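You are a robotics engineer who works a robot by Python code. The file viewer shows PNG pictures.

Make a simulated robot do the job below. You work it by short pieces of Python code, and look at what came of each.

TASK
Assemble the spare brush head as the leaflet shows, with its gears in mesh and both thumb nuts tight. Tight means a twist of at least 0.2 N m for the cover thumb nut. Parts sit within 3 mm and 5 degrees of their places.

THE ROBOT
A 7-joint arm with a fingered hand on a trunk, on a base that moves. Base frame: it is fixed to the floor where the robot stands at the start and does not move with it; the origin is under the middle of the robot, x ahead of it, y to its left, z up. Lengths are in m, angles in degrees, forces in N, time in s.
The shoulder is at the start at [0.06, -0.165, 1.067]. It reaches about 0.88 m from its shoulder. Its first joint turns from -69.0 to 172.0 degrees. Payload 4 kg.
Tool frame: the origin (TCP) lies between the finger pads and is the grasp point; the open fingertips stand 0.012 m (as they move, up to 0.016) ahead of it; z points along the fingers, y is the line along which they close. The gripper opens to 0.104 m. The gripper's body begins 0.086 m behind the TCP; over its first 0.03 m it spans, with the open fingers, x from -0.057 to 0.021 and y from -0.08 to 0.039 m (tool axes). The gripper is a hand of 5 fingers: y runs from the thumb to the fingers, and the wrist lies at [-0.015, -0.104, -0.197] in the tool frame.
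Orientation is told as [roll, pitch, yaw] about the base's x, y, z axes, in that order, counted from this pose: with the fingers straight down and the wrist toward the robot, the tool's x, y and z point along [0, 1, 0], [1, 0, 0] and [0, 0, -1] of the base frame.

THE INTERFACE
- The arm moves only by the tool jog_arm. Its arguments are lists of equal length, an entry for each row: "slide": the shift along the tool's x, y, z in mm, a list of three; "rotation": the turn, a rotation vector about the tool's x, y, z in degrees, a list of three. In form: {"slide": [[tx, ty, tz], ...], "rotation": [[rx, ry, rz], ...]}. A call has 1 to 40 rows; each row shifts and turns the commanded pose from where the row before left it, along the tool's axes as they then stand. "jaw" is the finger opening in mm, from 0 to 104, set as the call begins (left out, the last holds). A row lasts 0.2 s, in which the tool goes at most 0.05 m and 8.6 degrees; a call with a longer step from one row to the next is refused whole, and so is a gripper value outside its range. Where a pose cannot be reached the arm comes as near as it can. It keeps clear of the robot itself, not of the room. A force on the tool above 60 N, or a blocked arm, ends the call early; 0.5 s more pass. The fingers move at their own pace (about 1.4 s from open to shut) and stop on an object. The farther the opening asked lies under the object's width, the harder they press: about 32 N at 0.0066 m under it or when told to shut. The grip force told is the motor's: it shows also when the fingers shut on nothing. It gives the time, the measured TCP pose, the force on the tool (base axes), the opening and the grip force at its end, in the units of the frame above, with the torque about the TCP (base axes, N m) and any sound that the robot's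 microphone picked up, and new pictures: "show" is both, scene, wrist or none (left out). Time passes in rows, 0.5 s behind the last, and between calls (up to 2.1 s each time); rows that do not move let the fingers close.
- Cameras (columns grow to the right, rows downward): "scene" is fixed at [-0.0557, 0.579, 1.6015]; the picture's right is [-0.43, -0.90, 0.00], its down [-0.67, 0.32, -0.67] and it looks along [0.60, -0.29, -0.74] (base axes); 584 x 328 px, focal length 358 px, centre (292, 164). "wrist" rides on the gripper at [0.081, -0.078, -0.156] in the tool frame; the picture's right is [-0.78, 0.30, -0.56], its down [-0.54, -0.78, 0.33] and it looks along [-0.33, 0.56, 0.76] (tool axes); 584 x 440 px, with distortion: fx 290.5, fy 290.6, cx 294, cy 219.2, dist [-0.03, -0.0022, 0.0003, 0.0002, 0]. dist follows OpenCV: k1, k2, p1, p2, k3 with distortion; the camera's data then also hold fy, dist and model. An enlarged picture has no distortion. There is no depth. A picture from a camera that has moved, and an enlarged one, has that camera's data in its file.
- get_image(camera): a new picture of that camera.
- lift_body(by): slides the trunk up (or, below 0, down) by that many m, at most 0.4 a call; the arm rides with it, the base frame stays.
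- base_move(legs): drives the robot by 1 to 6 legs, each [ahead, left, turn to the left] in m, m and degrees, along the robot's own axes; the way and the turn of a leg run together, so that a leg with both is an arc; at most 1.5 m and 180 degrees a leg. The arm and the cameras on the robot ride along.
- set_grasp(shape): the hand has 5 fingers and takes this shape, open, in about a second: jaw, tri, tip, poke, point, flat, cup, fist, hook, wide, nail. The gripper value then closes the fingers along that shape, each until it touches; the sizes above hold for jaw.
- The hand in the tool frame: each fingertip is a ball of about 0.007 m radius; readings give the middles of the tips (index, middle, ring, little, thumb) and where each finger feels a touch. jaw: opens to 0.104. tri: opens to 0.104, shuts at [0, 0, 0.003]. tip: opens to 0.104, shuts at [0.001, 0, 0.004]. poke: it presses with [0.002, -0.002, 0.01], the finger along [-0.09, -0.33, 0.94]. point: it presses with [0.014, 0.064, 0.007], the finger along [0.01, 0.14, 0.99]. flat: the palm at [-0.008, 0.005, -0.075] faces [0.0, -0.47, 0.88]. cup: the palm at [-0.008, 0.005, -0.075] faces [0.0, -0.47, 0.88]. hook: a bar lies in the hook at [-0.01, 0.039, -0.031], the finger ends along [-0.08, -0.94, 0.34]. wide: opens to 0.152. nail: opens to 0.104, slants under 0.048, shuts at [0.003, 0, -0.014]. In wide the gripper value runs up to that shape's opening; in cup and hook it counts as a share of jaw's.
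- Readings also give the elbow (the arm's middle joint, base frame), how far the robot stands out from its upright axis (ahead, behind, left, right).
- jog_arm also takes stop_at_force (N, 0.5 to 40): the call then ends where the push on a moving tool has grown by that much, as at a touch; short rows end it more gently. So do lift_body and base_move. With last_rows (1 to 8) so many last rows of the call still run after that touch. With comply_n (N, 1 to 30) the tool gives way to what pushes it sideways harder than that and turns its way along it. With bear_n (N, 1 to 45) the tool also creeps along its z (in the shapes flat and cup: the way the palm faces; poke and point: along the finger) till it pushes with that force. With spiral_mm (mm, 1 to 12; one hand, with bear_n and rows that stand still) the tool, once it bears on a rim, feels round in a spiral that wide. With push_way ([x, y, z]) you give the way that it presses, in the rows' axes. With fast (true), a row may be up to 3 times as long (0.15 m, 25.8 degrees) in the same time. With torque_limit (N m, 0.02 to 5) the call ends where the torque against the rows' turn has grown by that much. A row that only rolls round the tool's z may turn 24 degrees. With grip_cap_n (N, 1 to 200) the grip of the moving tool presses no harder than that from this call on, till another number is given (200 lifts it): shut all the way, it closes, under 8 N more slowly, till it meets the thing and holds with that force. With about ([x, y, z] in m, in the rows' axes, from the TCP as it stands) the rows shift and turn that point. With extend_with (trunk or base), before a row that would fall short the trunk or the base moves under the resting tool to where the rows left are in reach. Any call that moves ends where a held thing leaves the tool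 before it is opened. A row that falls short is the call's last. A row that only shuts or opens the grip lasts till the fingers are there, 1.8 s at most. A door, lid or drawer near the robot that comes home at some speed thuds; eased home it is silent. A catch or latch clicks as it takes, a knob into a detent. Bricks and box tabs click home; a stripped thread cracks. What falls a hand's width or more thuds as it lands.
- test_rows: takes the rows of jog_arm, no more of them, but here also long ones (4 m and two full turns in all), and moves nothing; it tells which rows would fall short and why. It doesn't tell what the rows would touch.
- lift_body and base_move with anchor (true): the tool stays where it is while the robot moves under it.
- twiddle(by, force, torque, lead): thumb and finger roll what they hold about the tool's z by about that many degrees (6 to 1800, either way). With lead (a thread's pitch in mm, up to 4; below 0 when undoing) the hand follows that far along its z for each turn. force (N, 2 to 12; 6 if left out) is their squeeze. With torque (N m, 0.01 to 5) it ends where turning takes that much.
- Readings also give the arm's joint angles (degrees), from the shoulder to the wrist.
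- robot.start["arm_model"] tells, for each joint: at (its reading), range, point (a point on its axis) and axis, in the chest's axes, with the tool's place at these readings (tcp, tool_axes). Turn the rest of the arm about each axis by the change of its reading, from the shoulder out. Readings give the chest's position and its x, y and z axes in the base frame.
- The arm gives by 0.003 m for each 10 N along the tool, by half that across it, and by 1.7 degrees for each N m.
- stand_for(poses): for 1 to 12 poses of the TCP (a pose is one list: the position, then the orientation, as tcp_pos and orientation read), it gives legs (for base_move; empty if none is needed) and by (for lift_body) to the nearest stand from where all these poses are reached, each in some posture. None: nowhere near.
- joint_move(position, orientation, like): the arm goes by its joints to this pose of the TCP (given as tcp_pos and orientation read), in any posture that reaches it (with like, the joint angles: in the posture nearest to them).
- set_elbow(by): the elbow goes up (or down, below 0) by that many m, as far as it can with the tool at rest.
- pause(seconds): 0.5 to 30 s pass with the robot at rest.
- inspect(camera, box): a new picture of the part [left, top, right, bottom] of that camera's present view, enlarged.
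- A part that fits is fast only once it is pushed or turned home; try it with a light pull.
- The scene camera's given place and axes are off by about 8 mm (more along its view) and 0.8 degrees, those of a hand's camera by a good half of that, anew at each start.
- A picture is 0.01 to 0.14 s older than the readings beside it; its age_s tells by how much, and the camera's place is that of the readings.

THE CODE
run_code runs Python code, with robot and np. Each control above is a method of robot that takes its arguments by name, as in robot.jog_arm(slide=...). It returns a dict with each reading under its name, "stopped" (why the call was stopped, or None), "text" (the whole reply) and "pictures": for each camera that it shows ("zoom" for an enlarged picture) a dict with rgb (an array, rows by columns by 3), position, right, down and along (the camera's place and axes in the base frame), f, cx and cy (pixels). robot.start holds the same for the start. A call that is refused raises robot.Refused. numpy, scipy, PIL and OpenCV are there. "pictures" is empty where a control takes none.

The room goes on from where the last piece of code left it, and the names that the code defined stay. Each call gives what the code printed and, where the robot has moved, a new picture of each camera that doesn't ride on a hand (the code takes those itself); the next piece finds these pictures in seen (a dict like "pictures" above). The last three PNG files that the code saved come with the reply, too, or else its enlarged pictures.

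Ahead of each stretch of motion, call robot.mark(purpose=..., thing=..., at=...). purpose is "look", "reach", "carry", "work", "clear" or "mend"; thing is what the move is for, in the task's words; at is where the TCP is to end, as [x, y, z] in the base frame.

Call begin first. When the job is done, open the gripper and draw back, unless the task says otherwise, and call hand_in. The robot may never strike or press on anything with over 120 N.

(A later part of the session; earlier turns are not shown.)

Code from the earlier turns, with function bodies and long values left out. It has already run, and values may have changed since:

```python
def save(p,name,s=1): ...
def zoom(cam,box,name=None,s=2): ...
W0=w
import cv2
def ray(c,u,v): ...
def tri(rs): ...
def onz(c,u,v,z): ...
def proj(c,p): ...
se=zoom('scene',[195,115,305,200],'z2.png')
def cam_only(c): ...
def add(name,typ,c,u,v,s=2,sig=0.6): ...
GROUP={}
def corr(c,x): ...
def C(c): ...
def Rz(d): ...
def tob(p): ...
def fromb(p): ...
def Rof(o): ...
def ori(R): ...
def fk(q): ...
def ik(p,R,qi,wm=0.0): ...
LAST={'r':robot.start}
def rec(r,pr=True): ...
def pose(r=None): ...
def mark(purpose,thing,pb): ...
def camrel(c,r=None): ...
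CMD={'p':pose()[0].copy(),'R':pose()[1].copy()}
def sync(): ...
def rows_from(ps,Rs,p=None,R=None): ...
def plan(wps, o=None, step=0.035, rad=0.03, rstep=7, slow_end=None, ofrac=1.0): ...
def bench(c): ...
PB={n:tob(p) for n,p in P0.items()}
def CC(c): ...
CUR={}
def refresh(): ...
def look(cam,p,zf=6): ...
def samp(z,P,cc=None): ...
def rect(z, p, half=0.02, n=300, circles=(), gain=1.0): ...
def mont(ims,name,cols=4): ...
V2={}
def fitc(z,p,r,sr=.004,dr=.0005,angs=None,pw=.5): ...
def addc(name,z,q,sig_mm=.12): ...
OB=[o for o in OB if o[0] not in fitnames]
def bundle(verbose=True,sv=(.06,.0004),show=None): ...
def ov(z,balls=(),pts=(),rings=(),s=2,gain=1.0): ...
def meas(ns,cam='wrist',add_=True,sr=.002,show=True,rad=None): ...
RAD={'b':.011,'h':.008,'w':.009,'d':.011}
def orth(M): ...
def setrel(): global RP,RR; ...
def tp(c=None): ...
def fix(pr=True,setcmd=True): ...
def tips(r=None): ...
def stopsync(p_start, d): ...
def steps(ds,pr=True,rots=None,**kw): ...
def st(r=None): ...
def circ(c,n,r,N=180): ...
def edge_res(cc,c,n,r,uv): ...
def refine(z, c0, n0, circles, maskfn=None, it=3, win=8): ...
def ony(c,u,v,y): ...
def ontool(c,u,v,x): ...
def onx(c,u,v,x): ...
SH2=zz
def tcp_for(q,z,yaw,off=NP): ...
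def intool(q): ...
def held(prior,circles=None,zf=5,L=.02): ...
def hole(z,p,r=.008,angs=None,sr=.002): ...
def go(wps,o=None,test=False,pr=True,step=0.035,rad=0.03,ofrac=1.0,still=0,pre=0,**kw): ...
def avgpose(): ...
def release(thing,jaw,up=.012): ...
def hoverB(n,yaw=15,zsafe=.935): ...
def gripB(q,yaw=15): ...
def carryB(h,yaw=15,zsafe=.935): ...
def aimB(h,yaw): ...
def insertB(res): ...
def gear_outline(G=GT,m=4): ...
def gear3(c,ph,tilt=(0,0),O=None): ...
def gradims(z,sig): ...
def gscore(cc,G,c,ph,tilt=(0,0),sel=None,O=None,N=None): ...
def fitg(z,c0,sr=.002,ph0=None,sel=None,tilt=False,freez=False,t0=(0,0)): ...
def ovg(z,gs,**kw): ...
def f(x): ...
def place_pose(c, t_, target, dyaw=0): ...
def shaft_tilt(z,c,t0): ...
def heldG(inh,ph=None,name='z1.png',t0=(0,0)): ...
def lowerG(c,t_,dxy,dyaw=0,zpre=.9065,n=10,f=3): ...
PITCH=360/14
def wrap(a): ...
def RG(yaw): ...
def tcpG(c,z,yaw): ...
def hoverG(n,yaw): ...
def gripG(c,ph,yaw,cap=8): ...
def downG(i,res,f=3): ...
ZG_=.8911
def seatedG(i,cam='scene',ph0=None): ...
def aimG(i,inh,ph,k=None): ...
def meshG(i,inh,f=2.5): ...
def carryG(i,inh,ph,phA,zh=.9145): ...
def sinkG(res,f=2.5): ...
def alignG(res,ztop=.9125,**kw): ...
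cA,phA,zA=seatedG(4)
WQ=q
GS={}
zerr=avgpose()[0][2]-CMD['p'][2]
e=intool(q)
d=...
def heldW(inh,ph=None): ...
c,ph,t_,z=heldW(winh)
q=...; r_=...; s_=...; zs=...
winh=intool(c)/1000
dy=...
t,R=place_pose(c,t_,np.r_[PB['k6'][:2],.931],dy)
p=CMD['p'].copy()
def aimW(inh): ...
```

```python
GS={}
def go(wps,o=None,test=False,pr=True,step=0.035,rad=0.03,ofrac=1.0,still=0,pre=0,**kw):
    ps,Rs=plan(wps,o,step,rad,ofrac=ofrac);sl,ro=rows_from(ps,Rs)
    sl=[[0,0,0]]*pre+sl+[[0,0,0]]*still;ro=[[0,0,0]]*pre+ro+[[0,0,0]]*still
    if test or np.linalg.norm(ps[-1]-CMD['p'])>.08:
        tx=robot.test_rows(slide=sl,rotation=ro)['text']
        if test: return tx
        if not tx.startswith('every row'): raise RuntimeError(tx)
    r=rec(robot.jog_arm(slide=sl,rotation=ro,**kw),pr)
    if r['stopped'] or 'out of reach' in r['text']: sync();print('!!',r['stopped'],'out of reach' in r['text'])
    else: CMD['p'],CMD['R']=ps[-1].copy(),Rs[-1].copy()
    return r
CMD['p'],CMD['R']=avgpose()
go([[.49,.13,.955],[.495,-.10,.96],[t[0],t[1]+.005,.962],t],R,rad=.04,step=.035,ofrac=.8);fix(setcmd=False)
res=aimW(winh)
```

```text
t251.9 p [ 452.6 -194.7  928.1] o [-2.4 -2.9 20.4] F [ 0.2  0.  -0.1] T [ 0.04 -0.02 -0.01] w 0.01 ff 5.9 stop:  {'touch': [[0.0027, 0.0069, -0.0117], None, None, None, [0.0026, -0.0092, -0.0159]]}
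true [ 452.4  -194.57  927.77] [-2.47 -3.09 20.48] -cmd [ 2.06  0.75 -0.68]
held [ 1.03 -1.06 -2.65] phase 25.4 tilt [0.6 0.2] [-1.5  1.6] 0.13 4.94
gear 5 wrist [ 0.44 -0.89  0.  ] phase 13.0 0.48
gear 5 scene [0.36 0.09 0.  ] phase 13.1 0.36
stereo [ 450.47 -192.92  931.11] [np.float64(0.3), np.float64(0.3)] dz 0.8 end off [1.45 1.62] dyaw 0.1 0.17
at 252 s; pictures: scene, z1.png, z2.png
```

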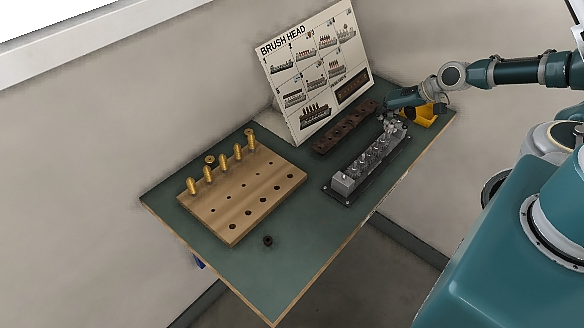

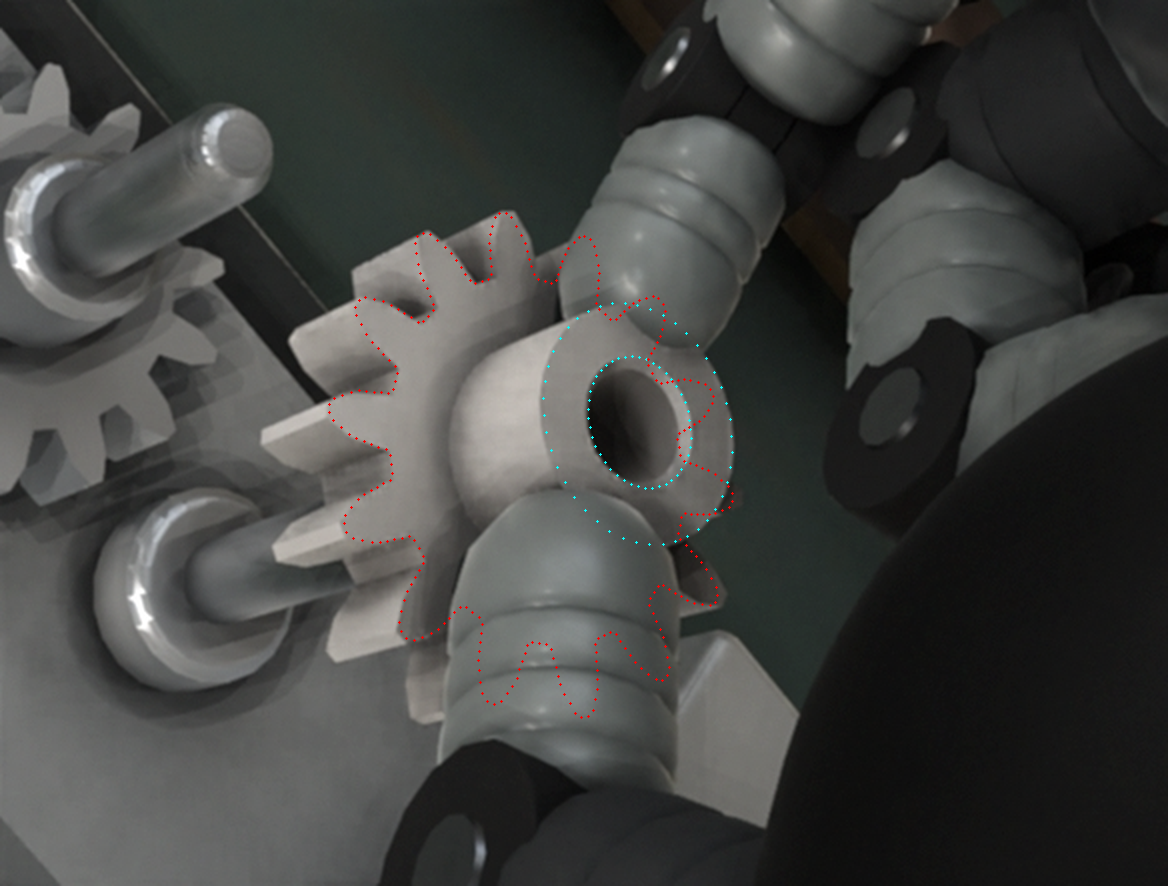

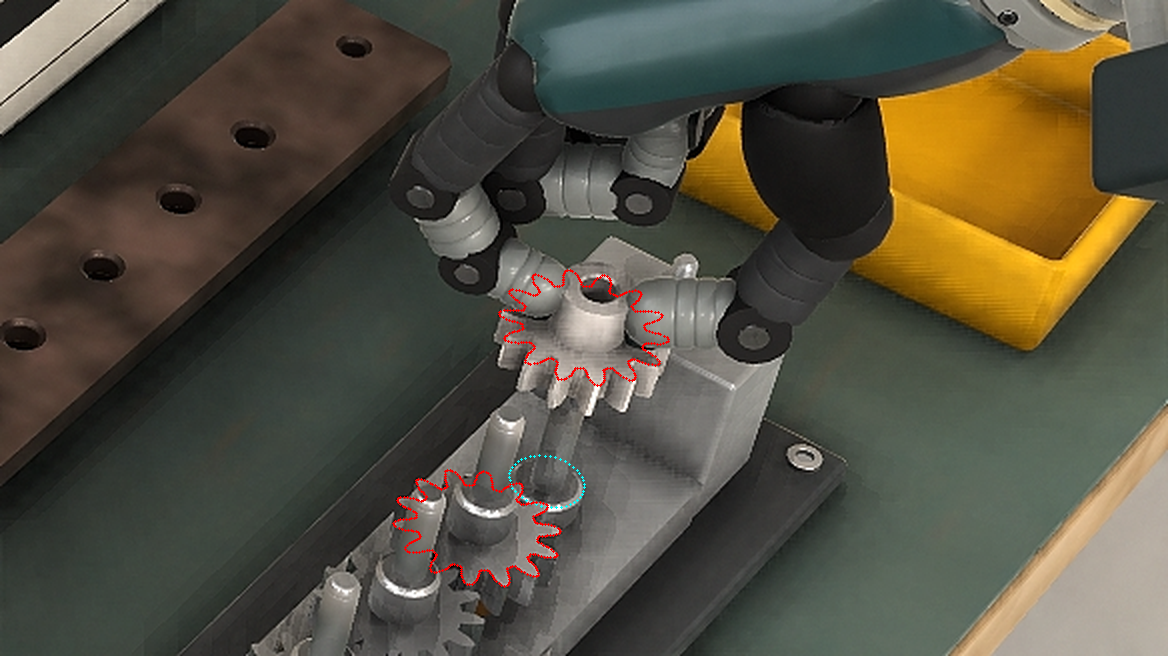

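```python
c=res['c'];t,R=place_pose(c,(0,0),np.r_[c[:2]+res['d'],c[2]-.001],0);CMD['p'],CMD['R']=tp()
hs=list(np.cumsum([.002,.002]+[.0015]*4+[.003]*5+[.0015]*5+[.002]*3+[.001]*7))
ps=[t]+[t-[0,0,x] for x in hs];sl,ro=rows_from(ps,[R]*len(ps))
r=rec(robot.jog_arm(slide=sl,rotation=ro,stop_at_force=2.5));fix(setcmd=False);CMD['p'],CMD['R']=avgpose()
res=aimW(res['inh'])
```

```text
t255.7 p [ 451.1 -195.6  898.4] o [-2.2 -2.9 20.4] F [ 0.6  1.4 -1.3] T [-0.02 -0.02  0.  ] w 0.01 ff 5.6 stop: stopped in row 17: the force on the tool changed by as much as was asked; the commanded po {'touch': [[0.003, 0.0065, -0.0113], None, None, None, [0.0027, -0.0084, -0.0146]]}
true [ 450.75 -195.99  898.23] [-2.37 -3.1  20.5 ] -cmd [ -1.65  -1.42 -29.54]
held [ 1.66 -1.03 -3.47] phase 25.3 tilt [-0.2 -0.5] [ 0.1 -0.1] 0.19 4.93
gear 5 wrist [ 0.93 -0.63  0.  ] phase 13.0 0.42
stereo [ 448.83 -194.16  901.03] [np.float64(0.0), np.float64(0.0)] dz -0.55 end off [-0.26  0.59] dyaw 0.3 0.19
at 256 s; pictures: scene, z1.png, z2.png
```

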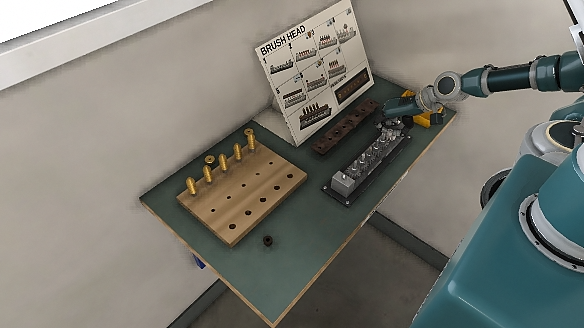

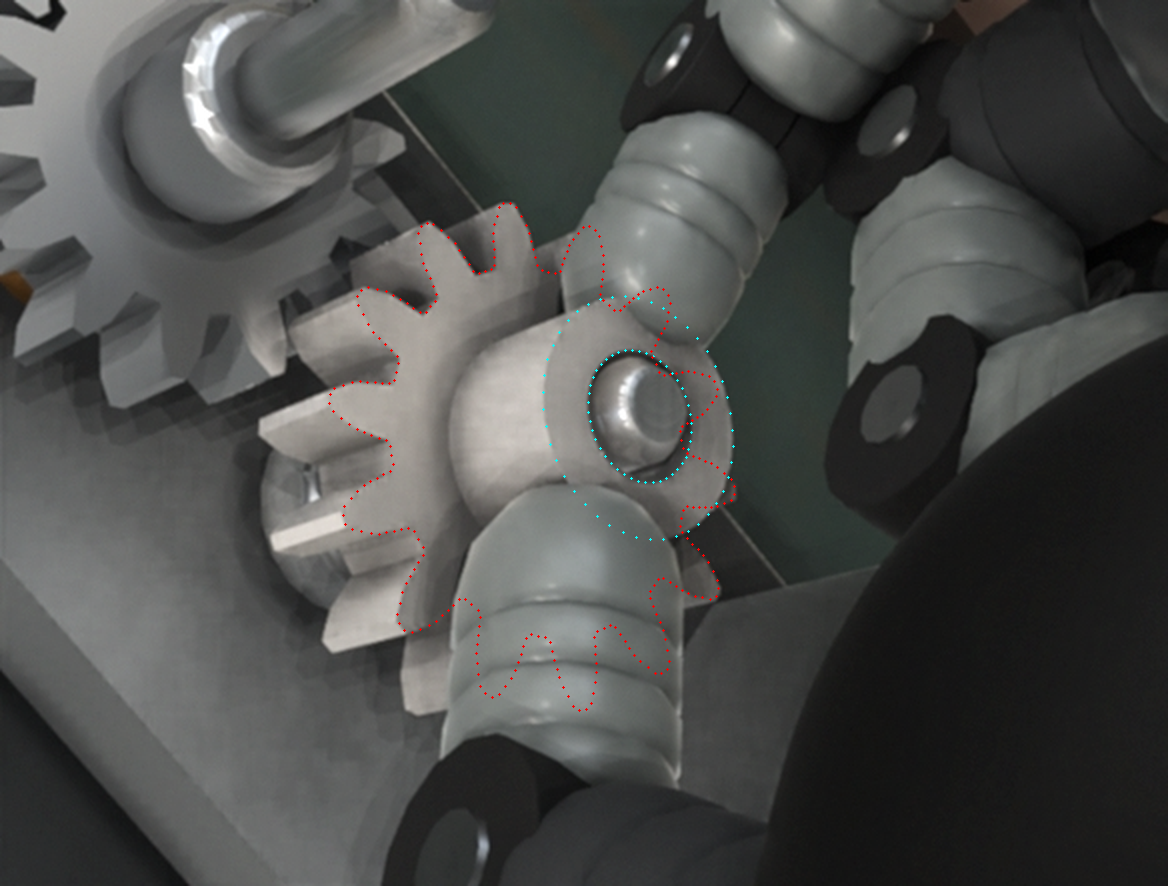

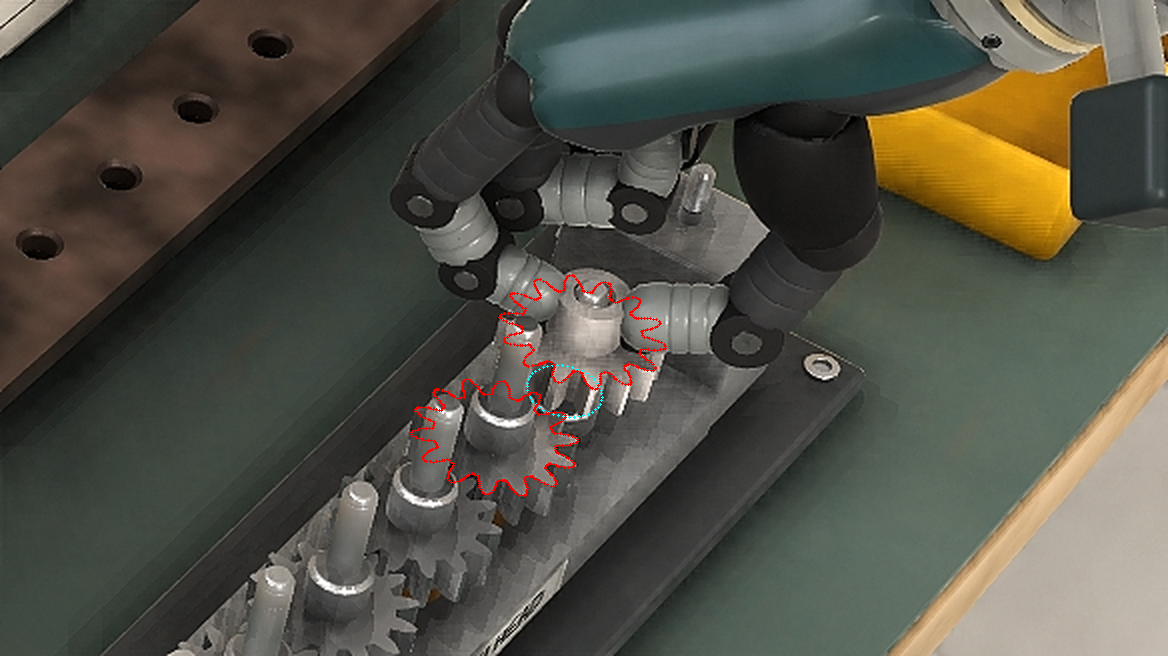

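```python
r=steps([[0,0,-.001]]*5+[[0,0,-.0015]]*3+[[0,0,-.001]]*7,stop_at_force=3.5);fix(setcmd=False);CMD['p'],CMD['R']=avgpose()
res=aimW(res['inh'])
```

```text
t258.6 p [ 451.6 -196.7  887. ] o [-2.4 -3.1 20.5] F [ 1.5  1.2 -0.4] T [-0.01  0.01 -0.01] w 0.0103 ff 6.2 stop: stopped in row 12: the force on the tool changed by as much as was asked; the commanded po {'touch': [[0.0021, 0.0072, -0.0121], None, None, None, [0.003, -0.0086, -0.0142]]}
true [ 451.23 -196.15  886.84] [-2.41 -3.06 20.5 ] -cmd [ 0.3  -0.34 -0.08]
held [ 1.44 -0.6  -2.89] phase 24.5 tilt [ 0.4 -0.5] [-0.6 -0.2] 0.19 4.97
gear 5 wrist [ 0.64 -0.49  0.  ] phase 13.1 0.41
stereo [ 448.   -193.71  891.76] [np.float64(0.1), np.float64(0.1)] dz 2.12 end off [-1.08  1.05] dyaw 1.0 0.2
at 259 s; pictures: scene, z1.png, z2.png
```

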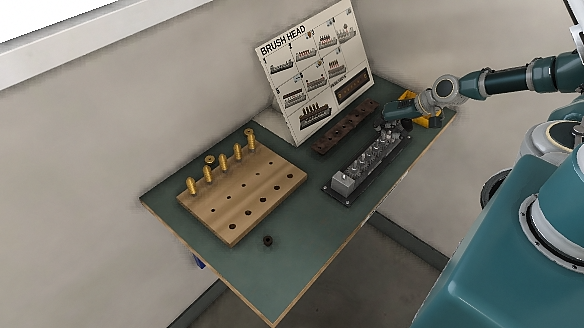

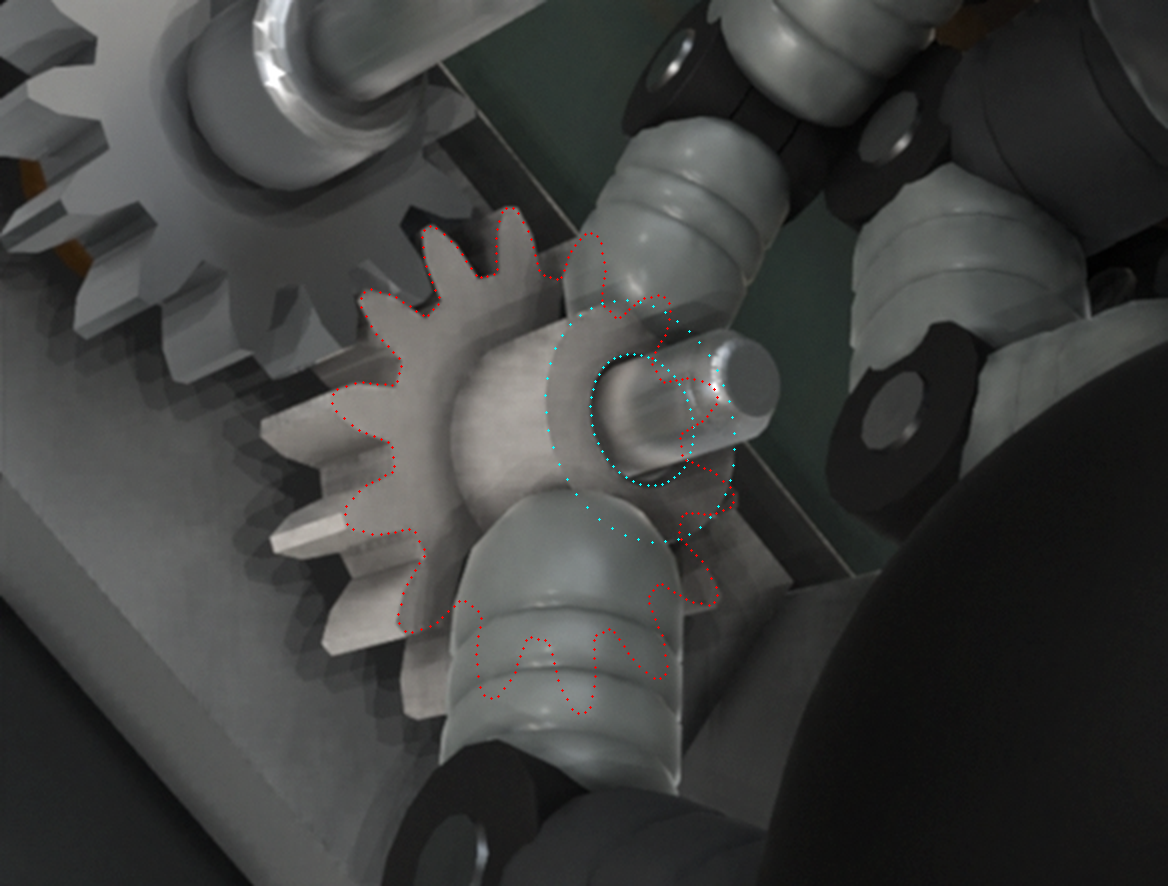

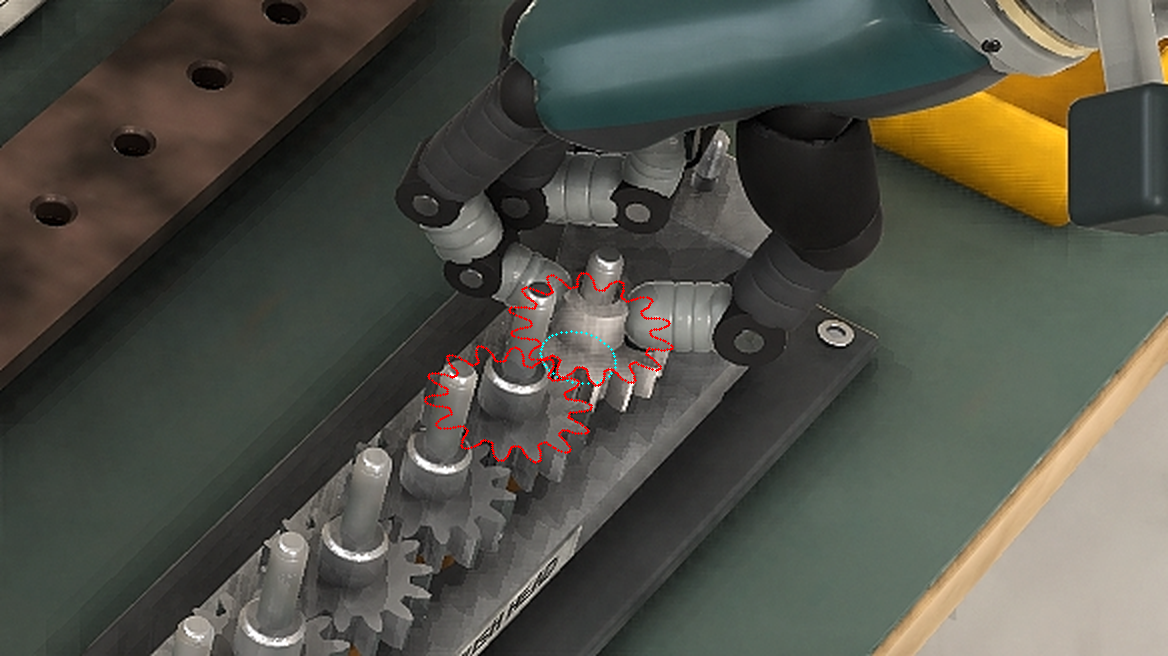

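```python
CMD['p'],CMD['R']=avgpose();p=CMD['p'].copy()
mark('clear','white gear',[p[0],p[1],.94])
steps([[0,0,0],[0,0,.001],[0,0,.005],[0,0,.012]],jaw=24,pr=False)
mark('reach','cover',[.58,-.175,.868])
go([[p[0],p[1],.965],[.53,-.18,.97]],[0,0,0],rad=.03);fix(setcmd=False)
save(CUR['wrist'],'w.png',2)
z=look('wrist',[.58,-.08,.87],3);ZC1=z;ov(z,pts=[PB['c0'],PB['c1'],PB['c2']],gain=1.5).save('z1.png')
z=look('wrist',[.449,-.12,.9],2.5);ZC2=z;ov(z,gain=1.3).save('z2.png')
```

```text
t262.9 p [ 528.9 -180.8  969.8] o [0.6 0.  0.1] F [-0.1 -0.4  0.2] T [-0.03  0.01  0.03] w 0.0236 ff 0.1 stop:  {}
true [ 528.87 -179.69  970.26] [ 0.56 -0.01  0.09] -cmd [-1.13  0.31  0.26]
at 263 s; pictures: scene, w.png, z1.png, z2.png
```

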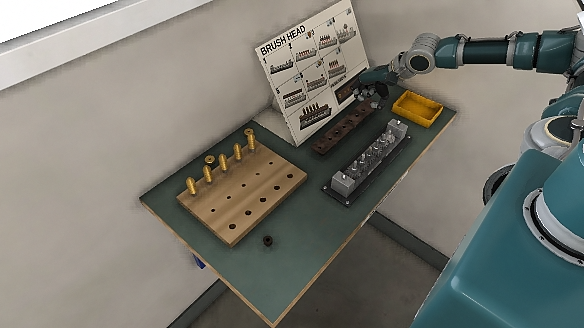

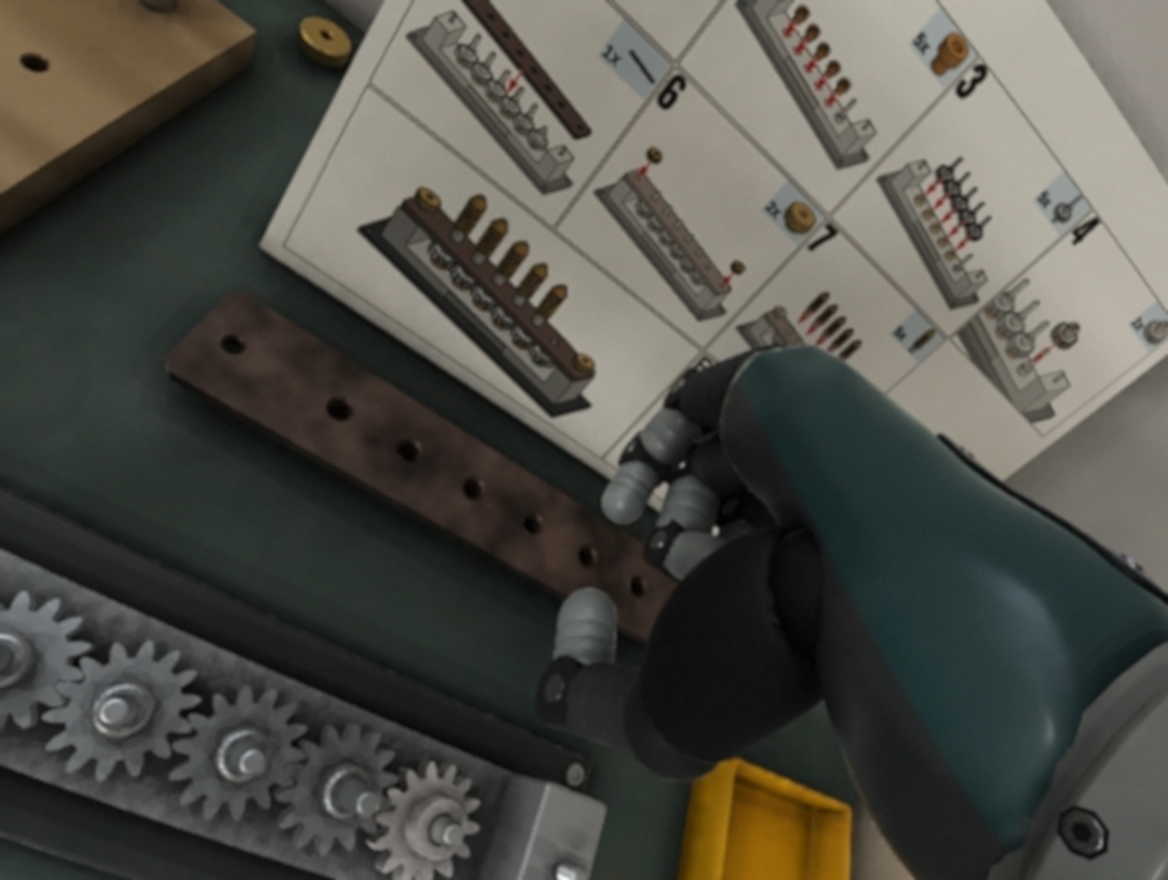

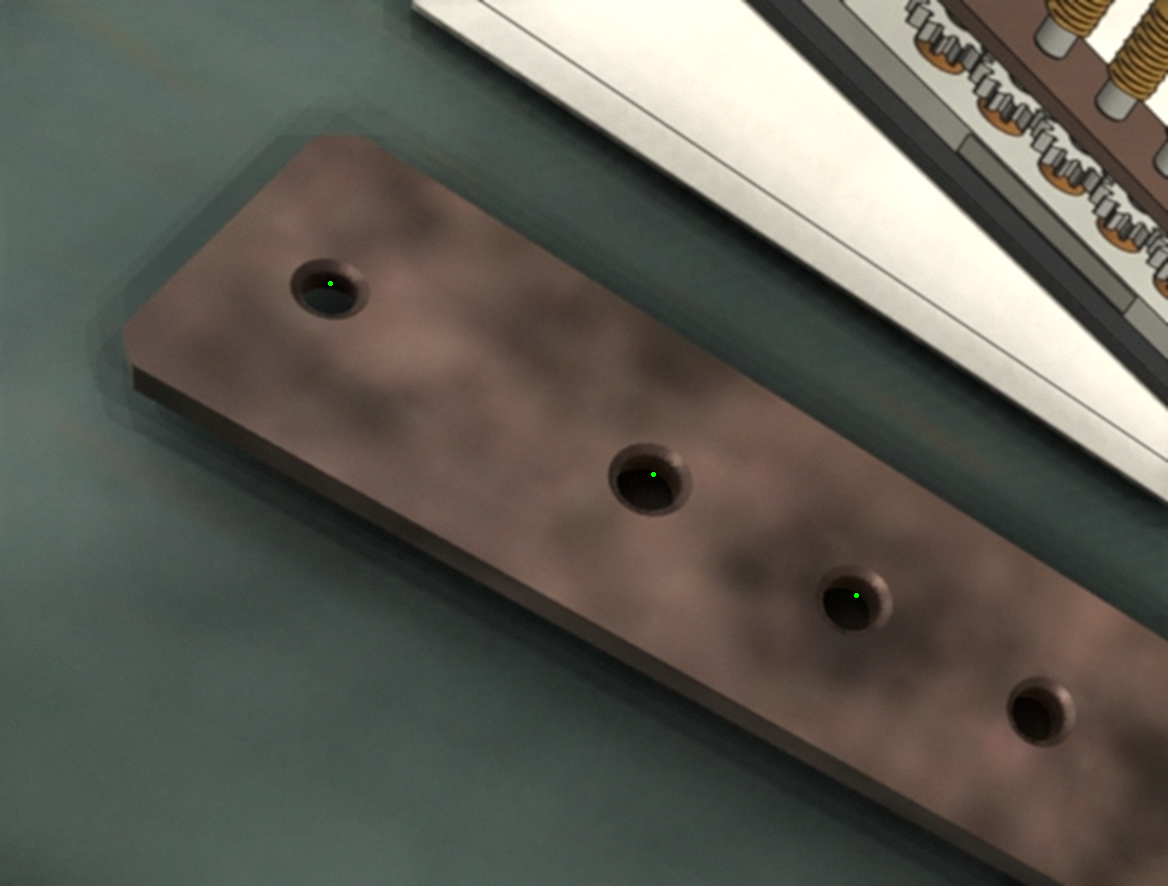

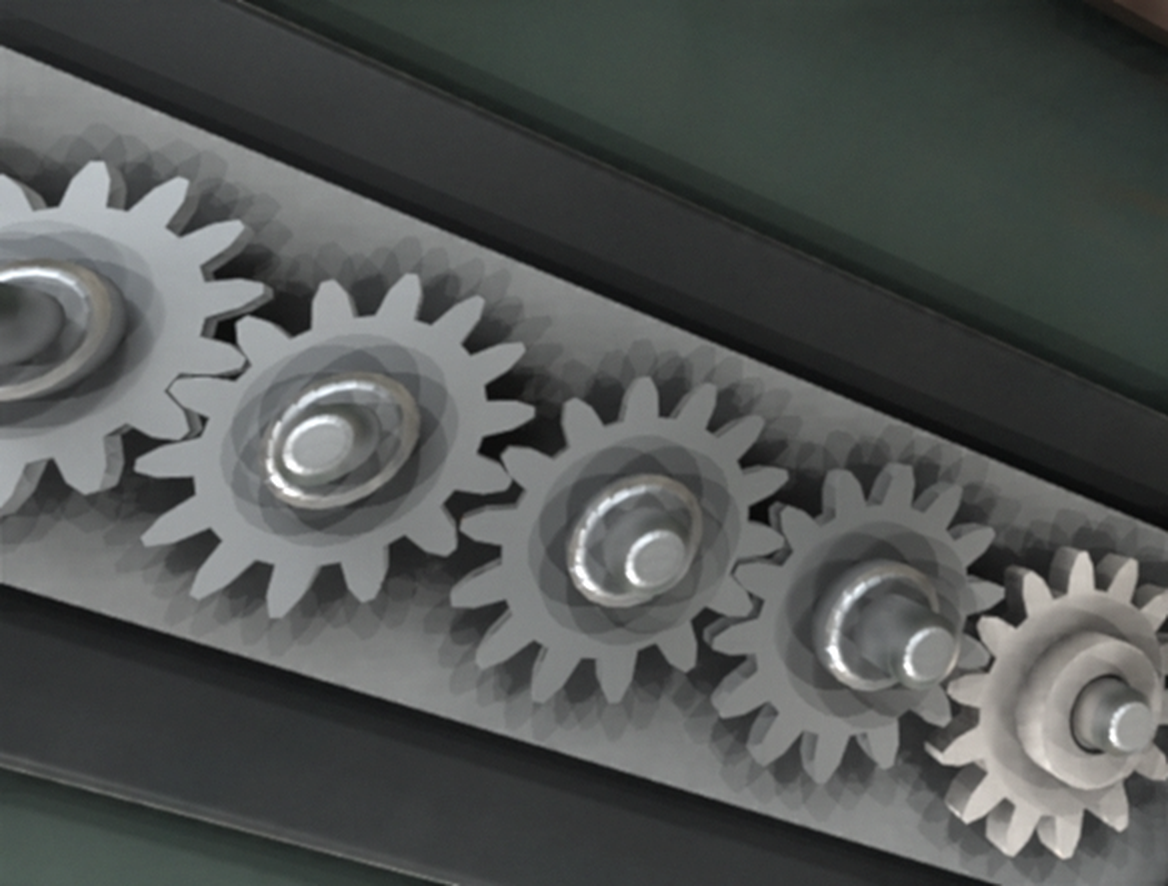

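```python
CY=[-.0392,-.0888,-.1238,-.1588,-.1938,-.2288,-.2638,-.3134]
ims=[];VW=CUR['wrist']['view']
for i,y in enumerate(CY):
    n='cv%d'%i;PB[n]=np.array([.5785,y,.8735]);GROUP[n]='cvz'
    for cam in('wrist','scene'):
        if cam=='wrist' and i>6: continue
        z=look(cam,PB[n]);q,r_,s_=fitc(z,PB[n],.0046 if i in(0,7) else .0057,sr=.002,dr=.0003);print(n,cam,np.round(q*1000,2),round(r_*1000,2),round(s_,2));addc(n,z,q,.15);ims.append(rect(z,q,.01,170,[(q,r_)],2))
for i in range(1,7):
    n='top%d'%i;PB[n]=np.r_[PB['k%d'%i][:2],.9276 if i<6 else .9147]
    if i<6:GROUP[n]='topz'
    for cam in('wrist','scene'):
        if cam=='wrist' and i<3: continue
        z=look(cam,PB[n]);q,r_,s_=fitc(z,PB[n],.0028,sr=.002,dr=.0001);print(n,cam,np.round(q*1000,2),round(r_*1000,2),round(s_,2));addc(n,z,q,.2);ims.append(rect(z,q,.008,170,[(q,r_)],1.2))
mont(ims,'m.png',8)
for i in(3,4,5):
    n='gc%d'%i;GROUP[n]='gcz';PB[n]=np.r_[PB['k%d'%i][:2],ZG_]
    for cam in('wrist','scene'):
        c,ph,z=seatedG(i,cam);addc(n,z,c,.1)
zp=look('wrist',[.455,-.24,.905],5);ov(zp,gain=1.3).save('z1.png')
zs=look('scene',[.449,-.21,.91],6);ov(zs,gain=1.3).save('z2.png')
```

```text
cv0 wrist [578.15 -39.86 873.5 ] 4.83 0.35
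cv0 scene [578.82 -40.1  873.5 ] 4.84 0.24
cv1 wrist [578.17 -89.24 873.5 ] 6.0 0.35
cv1 scene [578.96 -89.59 873.5 ] 5.97 0.32
cv2 wrist [ 578.46 -124.59  873.5 ] 5.54 0.22
cv2 scene [ 579.01 -124.54  873.5 ] 5.99 0.24
cv3 wrist [ 578.17 -158.93  873.5 ] 6.01 0.29
cv3 scene [ 579.05 -159.42  873.5 ] 6.0 0.27
cv4 wrist [ 578.31 -194.26  873.5 ] 5.68 0.25
cv4 scene [ 578.44 -194.29  873.5 ] 5.63 0.21
cv5 wrist [ 578.39 -228.69  873.5 ] 5.85 0.27
cv5 scene [ 579.05 -229.24  873.5 ] 6.0 0.26
cv6 wrist [ 578.21 -263.29  873.5 ] 5.97 0.27
cv6 scene [ 579.21 -264.35  873.5 ] 6.0 0.26
cv7 scene [ 579.41 -313.52  873.5 ] 4.7 0.1
top1 scene [449.71 -20.13 927.6 ] 2.83 0.27
top2 scene [448.2  -54.86 927.6 ] 2.69 0.23
top3 wrist [448.31 -88.79 927.6 ] 2.86 0.43
top3 scene [448.53 -89.01 927.6 ] 2.69 0.22
top4 wrist [ 448.9  -124.89  927.6 ] 2.88 0.36
top4 scene [ 449.3  -125.33  927.6 ] 2.69 0.19
top5 wrist [ 449.25 -159.18  927.6 ] 2.9 0.32
top5 scene [ 449.6  -159.95  927.6 ] 2.71 0.21
top6 wrist [ 448.74 -193.61  914.7 ] 2.9 0.29
top6 scene [ 449.18 -194.77  914.7 ] 2.7 0.23
gear 3 wrist [-0.74  0.5   0.  ] phase 16.0 0.63
gear 3 scene [-0.75  0.99  0.  ] phase 15.8 0.27
gear 4 wrist [-0.11 -0.56  0.  ] phase 2.2 0.45
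gear 4 scene [-0.04 -0.47  0.  ] phase 1.9 0.35
gear 5 wrist [ 0.23 -0.02  0.  ] phase 13.0 0.41
gear 5 scene [0.34 0.1  0.  ] phase 13.1 0.37
at 263 s; pictures: m.png, z1.png, z2.png
```

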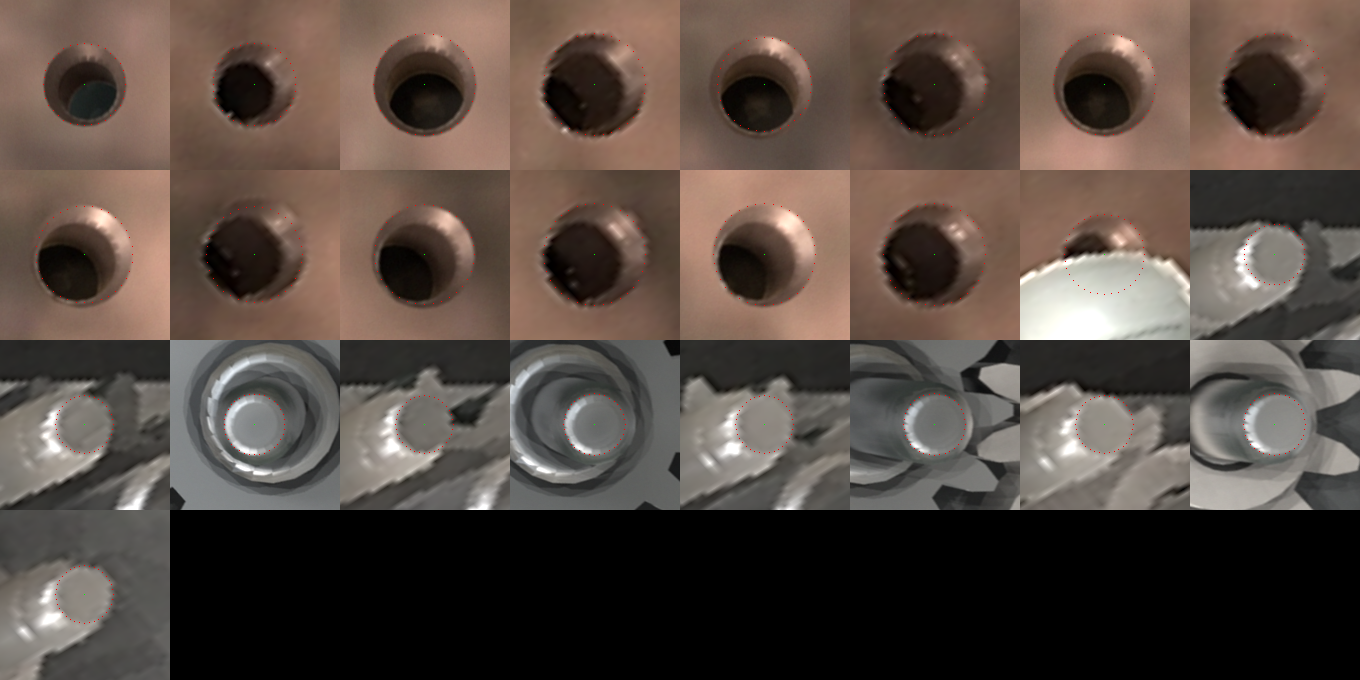

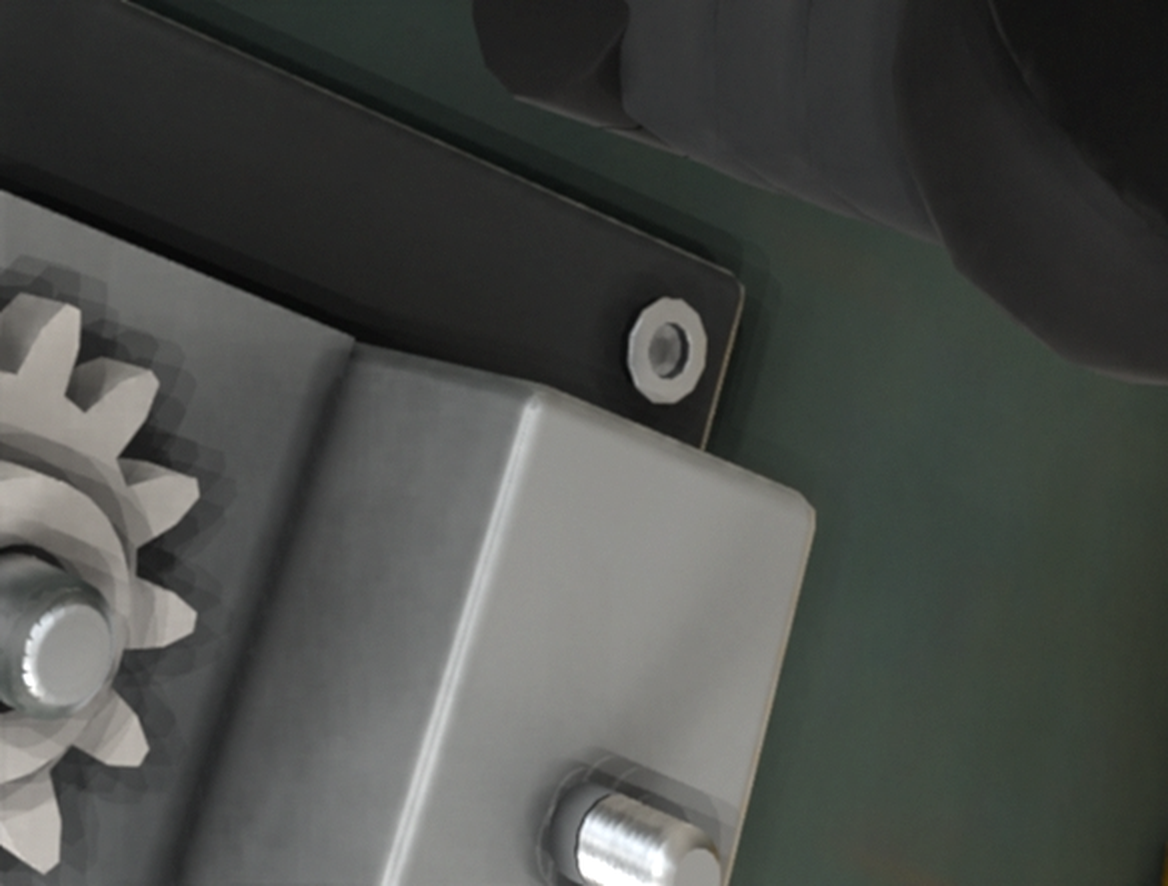

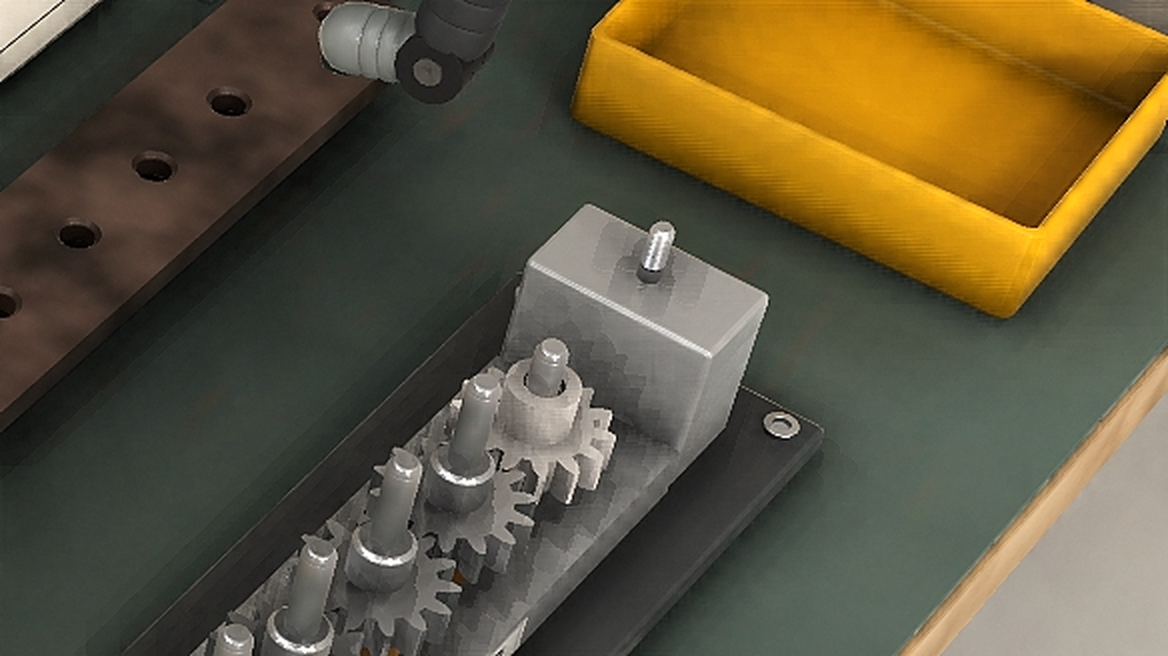

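```python
# drop the hole fits that caught the inner edge
def bad(o):return (o[0]=='cv2' and o[1]['typ']=='w') or o[0] in('cv4','cv7')
OB=[o for o in OB if not bad(o)]
def addp(n,z,u,v,sig=1.0,s=2):OB.append((n,{k:v_ for k,v_ in z.items() if k!='rgb'},u/s,v/s,sig))
PB['st2']=np.array([.449,-.2445,.9205]);addp('st2',zp,701,868,1.5);addp('st2',zs,662,228,.7)
PB['pilR1']=np.array([.474,-.23,.904]);addp('pilR1',zp,535,403,2);addp('pilR1',zs,531,262,1)
PB['pilR2']=np.array([.474,-.26,.904]);addp('pilR2',zp,806,508,3);addp('pilR2',zs,590,207,1)
s=bundle(sv=(.08,.0007),show=['cv0','cv1','cv3','cv6','top3','top4','top5','top6','gc3','gc4','gc5','st2','pilR1','pilR2','h1','h3','h5','postA','postB','stud','b1','nut2','br1','br5'])
cq=CC(ZC1);zc=PB['cv1'][2]
for n,(u,v) in {'front top':(140,366),'front top2':(1060,878),'back top':(372,140),'back top2':(1160,637),'end1':(126,325),'end2':(313,138)}.items():print(n,onz(cq,u/2,v/2,zc)*1000)
print('front bottom',onx(cq,134/2,389/2,onz(cq,70,183,zc)[0])*1000)
cw_=CC(CUR['wrist'])
def und(u,v):
    x=cv2.undistortPoints(np.array([[[u,v]]],float),np.array([[290.5,0,294],[0,290.6,219.2],[0,0,1]]),np.array([-0.03,-0.0022,0.0003,0.0002,0]))[0,0];return 294+290.5*x[0],219.2+290.5*x[1]
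print('leaflet foot',tri([ray(cw_,*und(130,122.5)),ray(CC(bench(se)),945/2,250/2)]))
print('leaflet top',tri([ray(CC(bench(W0)),*und(330,21)),ray(CC(CUR['scene']),254,49.5),ray(CC(V2['b1']|{'f':290.5,'cx':294,'cy':219.2}),*und(500.5,153))]))
```

```text
cost 21.0 n 125 scene [-0.4848  0.5569 -0.4854] [-0.5321 -3.2621 -5.5384] 
wrist [ 0.3124 -0.2319  0.2167] [ 1.9647 -5.0468  4.5144] sd [0.1254 0.1058 0.1323] [0.8024 0.9342 1.9505]
(np.float64(0.1153), np.float64(0.3268), np.float64(1.3603)) [ 0.05 -0.04  0.11] [-0.16 -0.55 -0.08]
(np.float64(0.2273), np.float64(0.4364), np.float64(1.2334)) [-0.04  0.02 -0.07] [0.15 0.34 0.35]
(np.float64(0.3857), np.float64(0.3562), np.float64(1.0678)) [ 0.   -0.01 -0.02] [-0.33  0.11 -0.05]
(np.float64(0.4539), np.float64(0.0851), np.float64(1.1249)) [ 0.01  0.02 -0.02] [ 0.42 -0.1  -0.15]
b1 [573.3 301.4 880.4] [1.2 1.  2. ]
br1 [711.6 302.5 941.4] [1.6 1.1 2.1]
br5 [711.4  96.8 941.4] [1.7 1.4 2.1]
cv0 [578.8 -40.3 873. ] [1.2 1.3 1.8]
cv1 [578.8 -89.8 873. ] [1.3 1.3 1.8]
cv3 [ 578.9 -159.7  873. ] [1.4 1.4 1.8]
cv6 [ 578.9 -264.4  873. ] [1.5 1.6 1.8]
gc3 [448.7 -89.2 889.9] [1.2 1.3 1.8]
gc4 [ 449.3 -125.5  889.9] [1.2 1.3 1.8]
gc5 [ 449.6 -160.1  889.9] [1.3 1.4 1.8]
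h1 [448.9 -20.  871.5] [1.2 1.5 2.2]
h3 [448.9 -89.8 871.5] [1.3 1.6 2.2]
h5 [ 448.9 -159.5  871.5] [1.4 1.8 2.2]
nut2 [785.2  41.5 865.1] [3.2 2.2 3.6]
pilR1 [ 473.6 -230.   902.6] [1.4 1.8 2.2]
pilR2 [ 474.  -258.2  901.6] [1.5 2.2 2.5]
postA [423.4  42.5 901.8] [1.3 1.6 2.5]
postB [474.4  42.7 901.8] [1.4 1.6 2.5]
st2 [ 450.  -245.4  917.4] [1.4 1.7 2. ]
stud [447.9  31.6 918.5] [1.8 2.3 3.7]
top3 [448.6 -89.2 927.2] [1.2 1.3 1.8]
top4 [ 449.2 -125.5  927.2] [1.2 1.3 1.8]
top5 [ 449.5 -160.   927.2] [1.3 1.4 1.8]
top6 [ 449.  -194.3  914.7] [1.3 1.5 1.9]
outliers []
front top [555.0495 -30.1393 873.013 ]
front top2 [ 555.4273 -174.4082  873.013 ]
back top [602.9603 -30.7742 873.013 ]
back top2 [ 602.6376 -172.7117  873.013 ]
end1 [559.0499 -25.5368 873.013 ]
end2 [597.9887 -25.1529 873.013 ]
front bottom [555.0495 -29.2154 864.5879]
leaflet foot (array([ 0.6416, -0.0135,  0.8525]), [np.float64(0.4), np.float64(0.4)])
leaflet top (array([ 0.794 , -0.0148,  1.1115]), [np.float64(1.2), np.float64(2.0), np.float64(0.9)])
at 263 s; pictures: none, as the robot has not moved
```

```python
r=rec(robot.set_grasp(shape='tri'));print(r['fingertips'])
CMD['p'],CMD['R']=avgpose()
CVC=np.array([.5789,-.1771,.873])
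r=go([[.579,-.177,.94],[.579,-.177,.897]],[0,0,0],jaw=63,rad=.03,still=2);print(r['fingertips'],r['joint angles']);fix(setcmd=False);T=tips()
RAD['c']=.006
o=meas(['cv1','cv2','cv3'],add_=False,show=False)
z=look('wrist',CVC+[0,0,.01],2.5);ov(z,[(T[0],.007),(T[1],.007),(T[4],.007)],gain=1.4).save('z1.png')
z=look('scene',CVC+[0,0,.01],6);ov(z,[(T[0],.007),(T[1],.007),(T[4],.007)],gain=1.4).save('z2.png')
```

```text
t263.8 p [ 528.9 -180.7  969.6] o [0.6 0.  0.1] F [-0.1  0.2  0.6] T [-0.   -0.03  0.02] w 0.0977 ff 0.0 stop:  {}
[[0.0078, 0.0541, 0.0045], [-0.0088, 0.0551, 0.0054], [-0.0244, -0.0067, -0.0556], [-0.0372, -0.0076, -0.0608], [0.0008, -0.0574, 0.0021]]
t265.3 p [ 579.1 -178.6  894.9] o [0.  0.  0.1] F [ 0.6 -0.7 -0.1] T [ 0.01 -0.01 -0.02] w 0.0627 ff 0.1 stop:  {'mean force': [-0.06, -0.12, -0.43]}
[[0.0079, 0.04, 0.0043], [-0.009, 0.0385, 0.0041], [-0.0244, -0.0067, -0.0556], [-0.0365, -0.0083, -0.0627], [0.0003, -0.0372, 0.0028]] [67.5, 77.9, -96.4, 85.2, 74.7, -25.1, 18.3]
true [ 579.76 -177.56  895.09] [-0.03  0.06  0.06] -cmd [ 0.76 -0.56 -1.91]
cv1 [0.09 0.75 0.  ] 6.03 0.39
cv2 [0.05 0.8  0.  ] 6.06 0.254
cv3 [0.1  0.79 0.  ] 6.05 0.308
at 265 s; pictures: scene, z1.png, z2.png
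```

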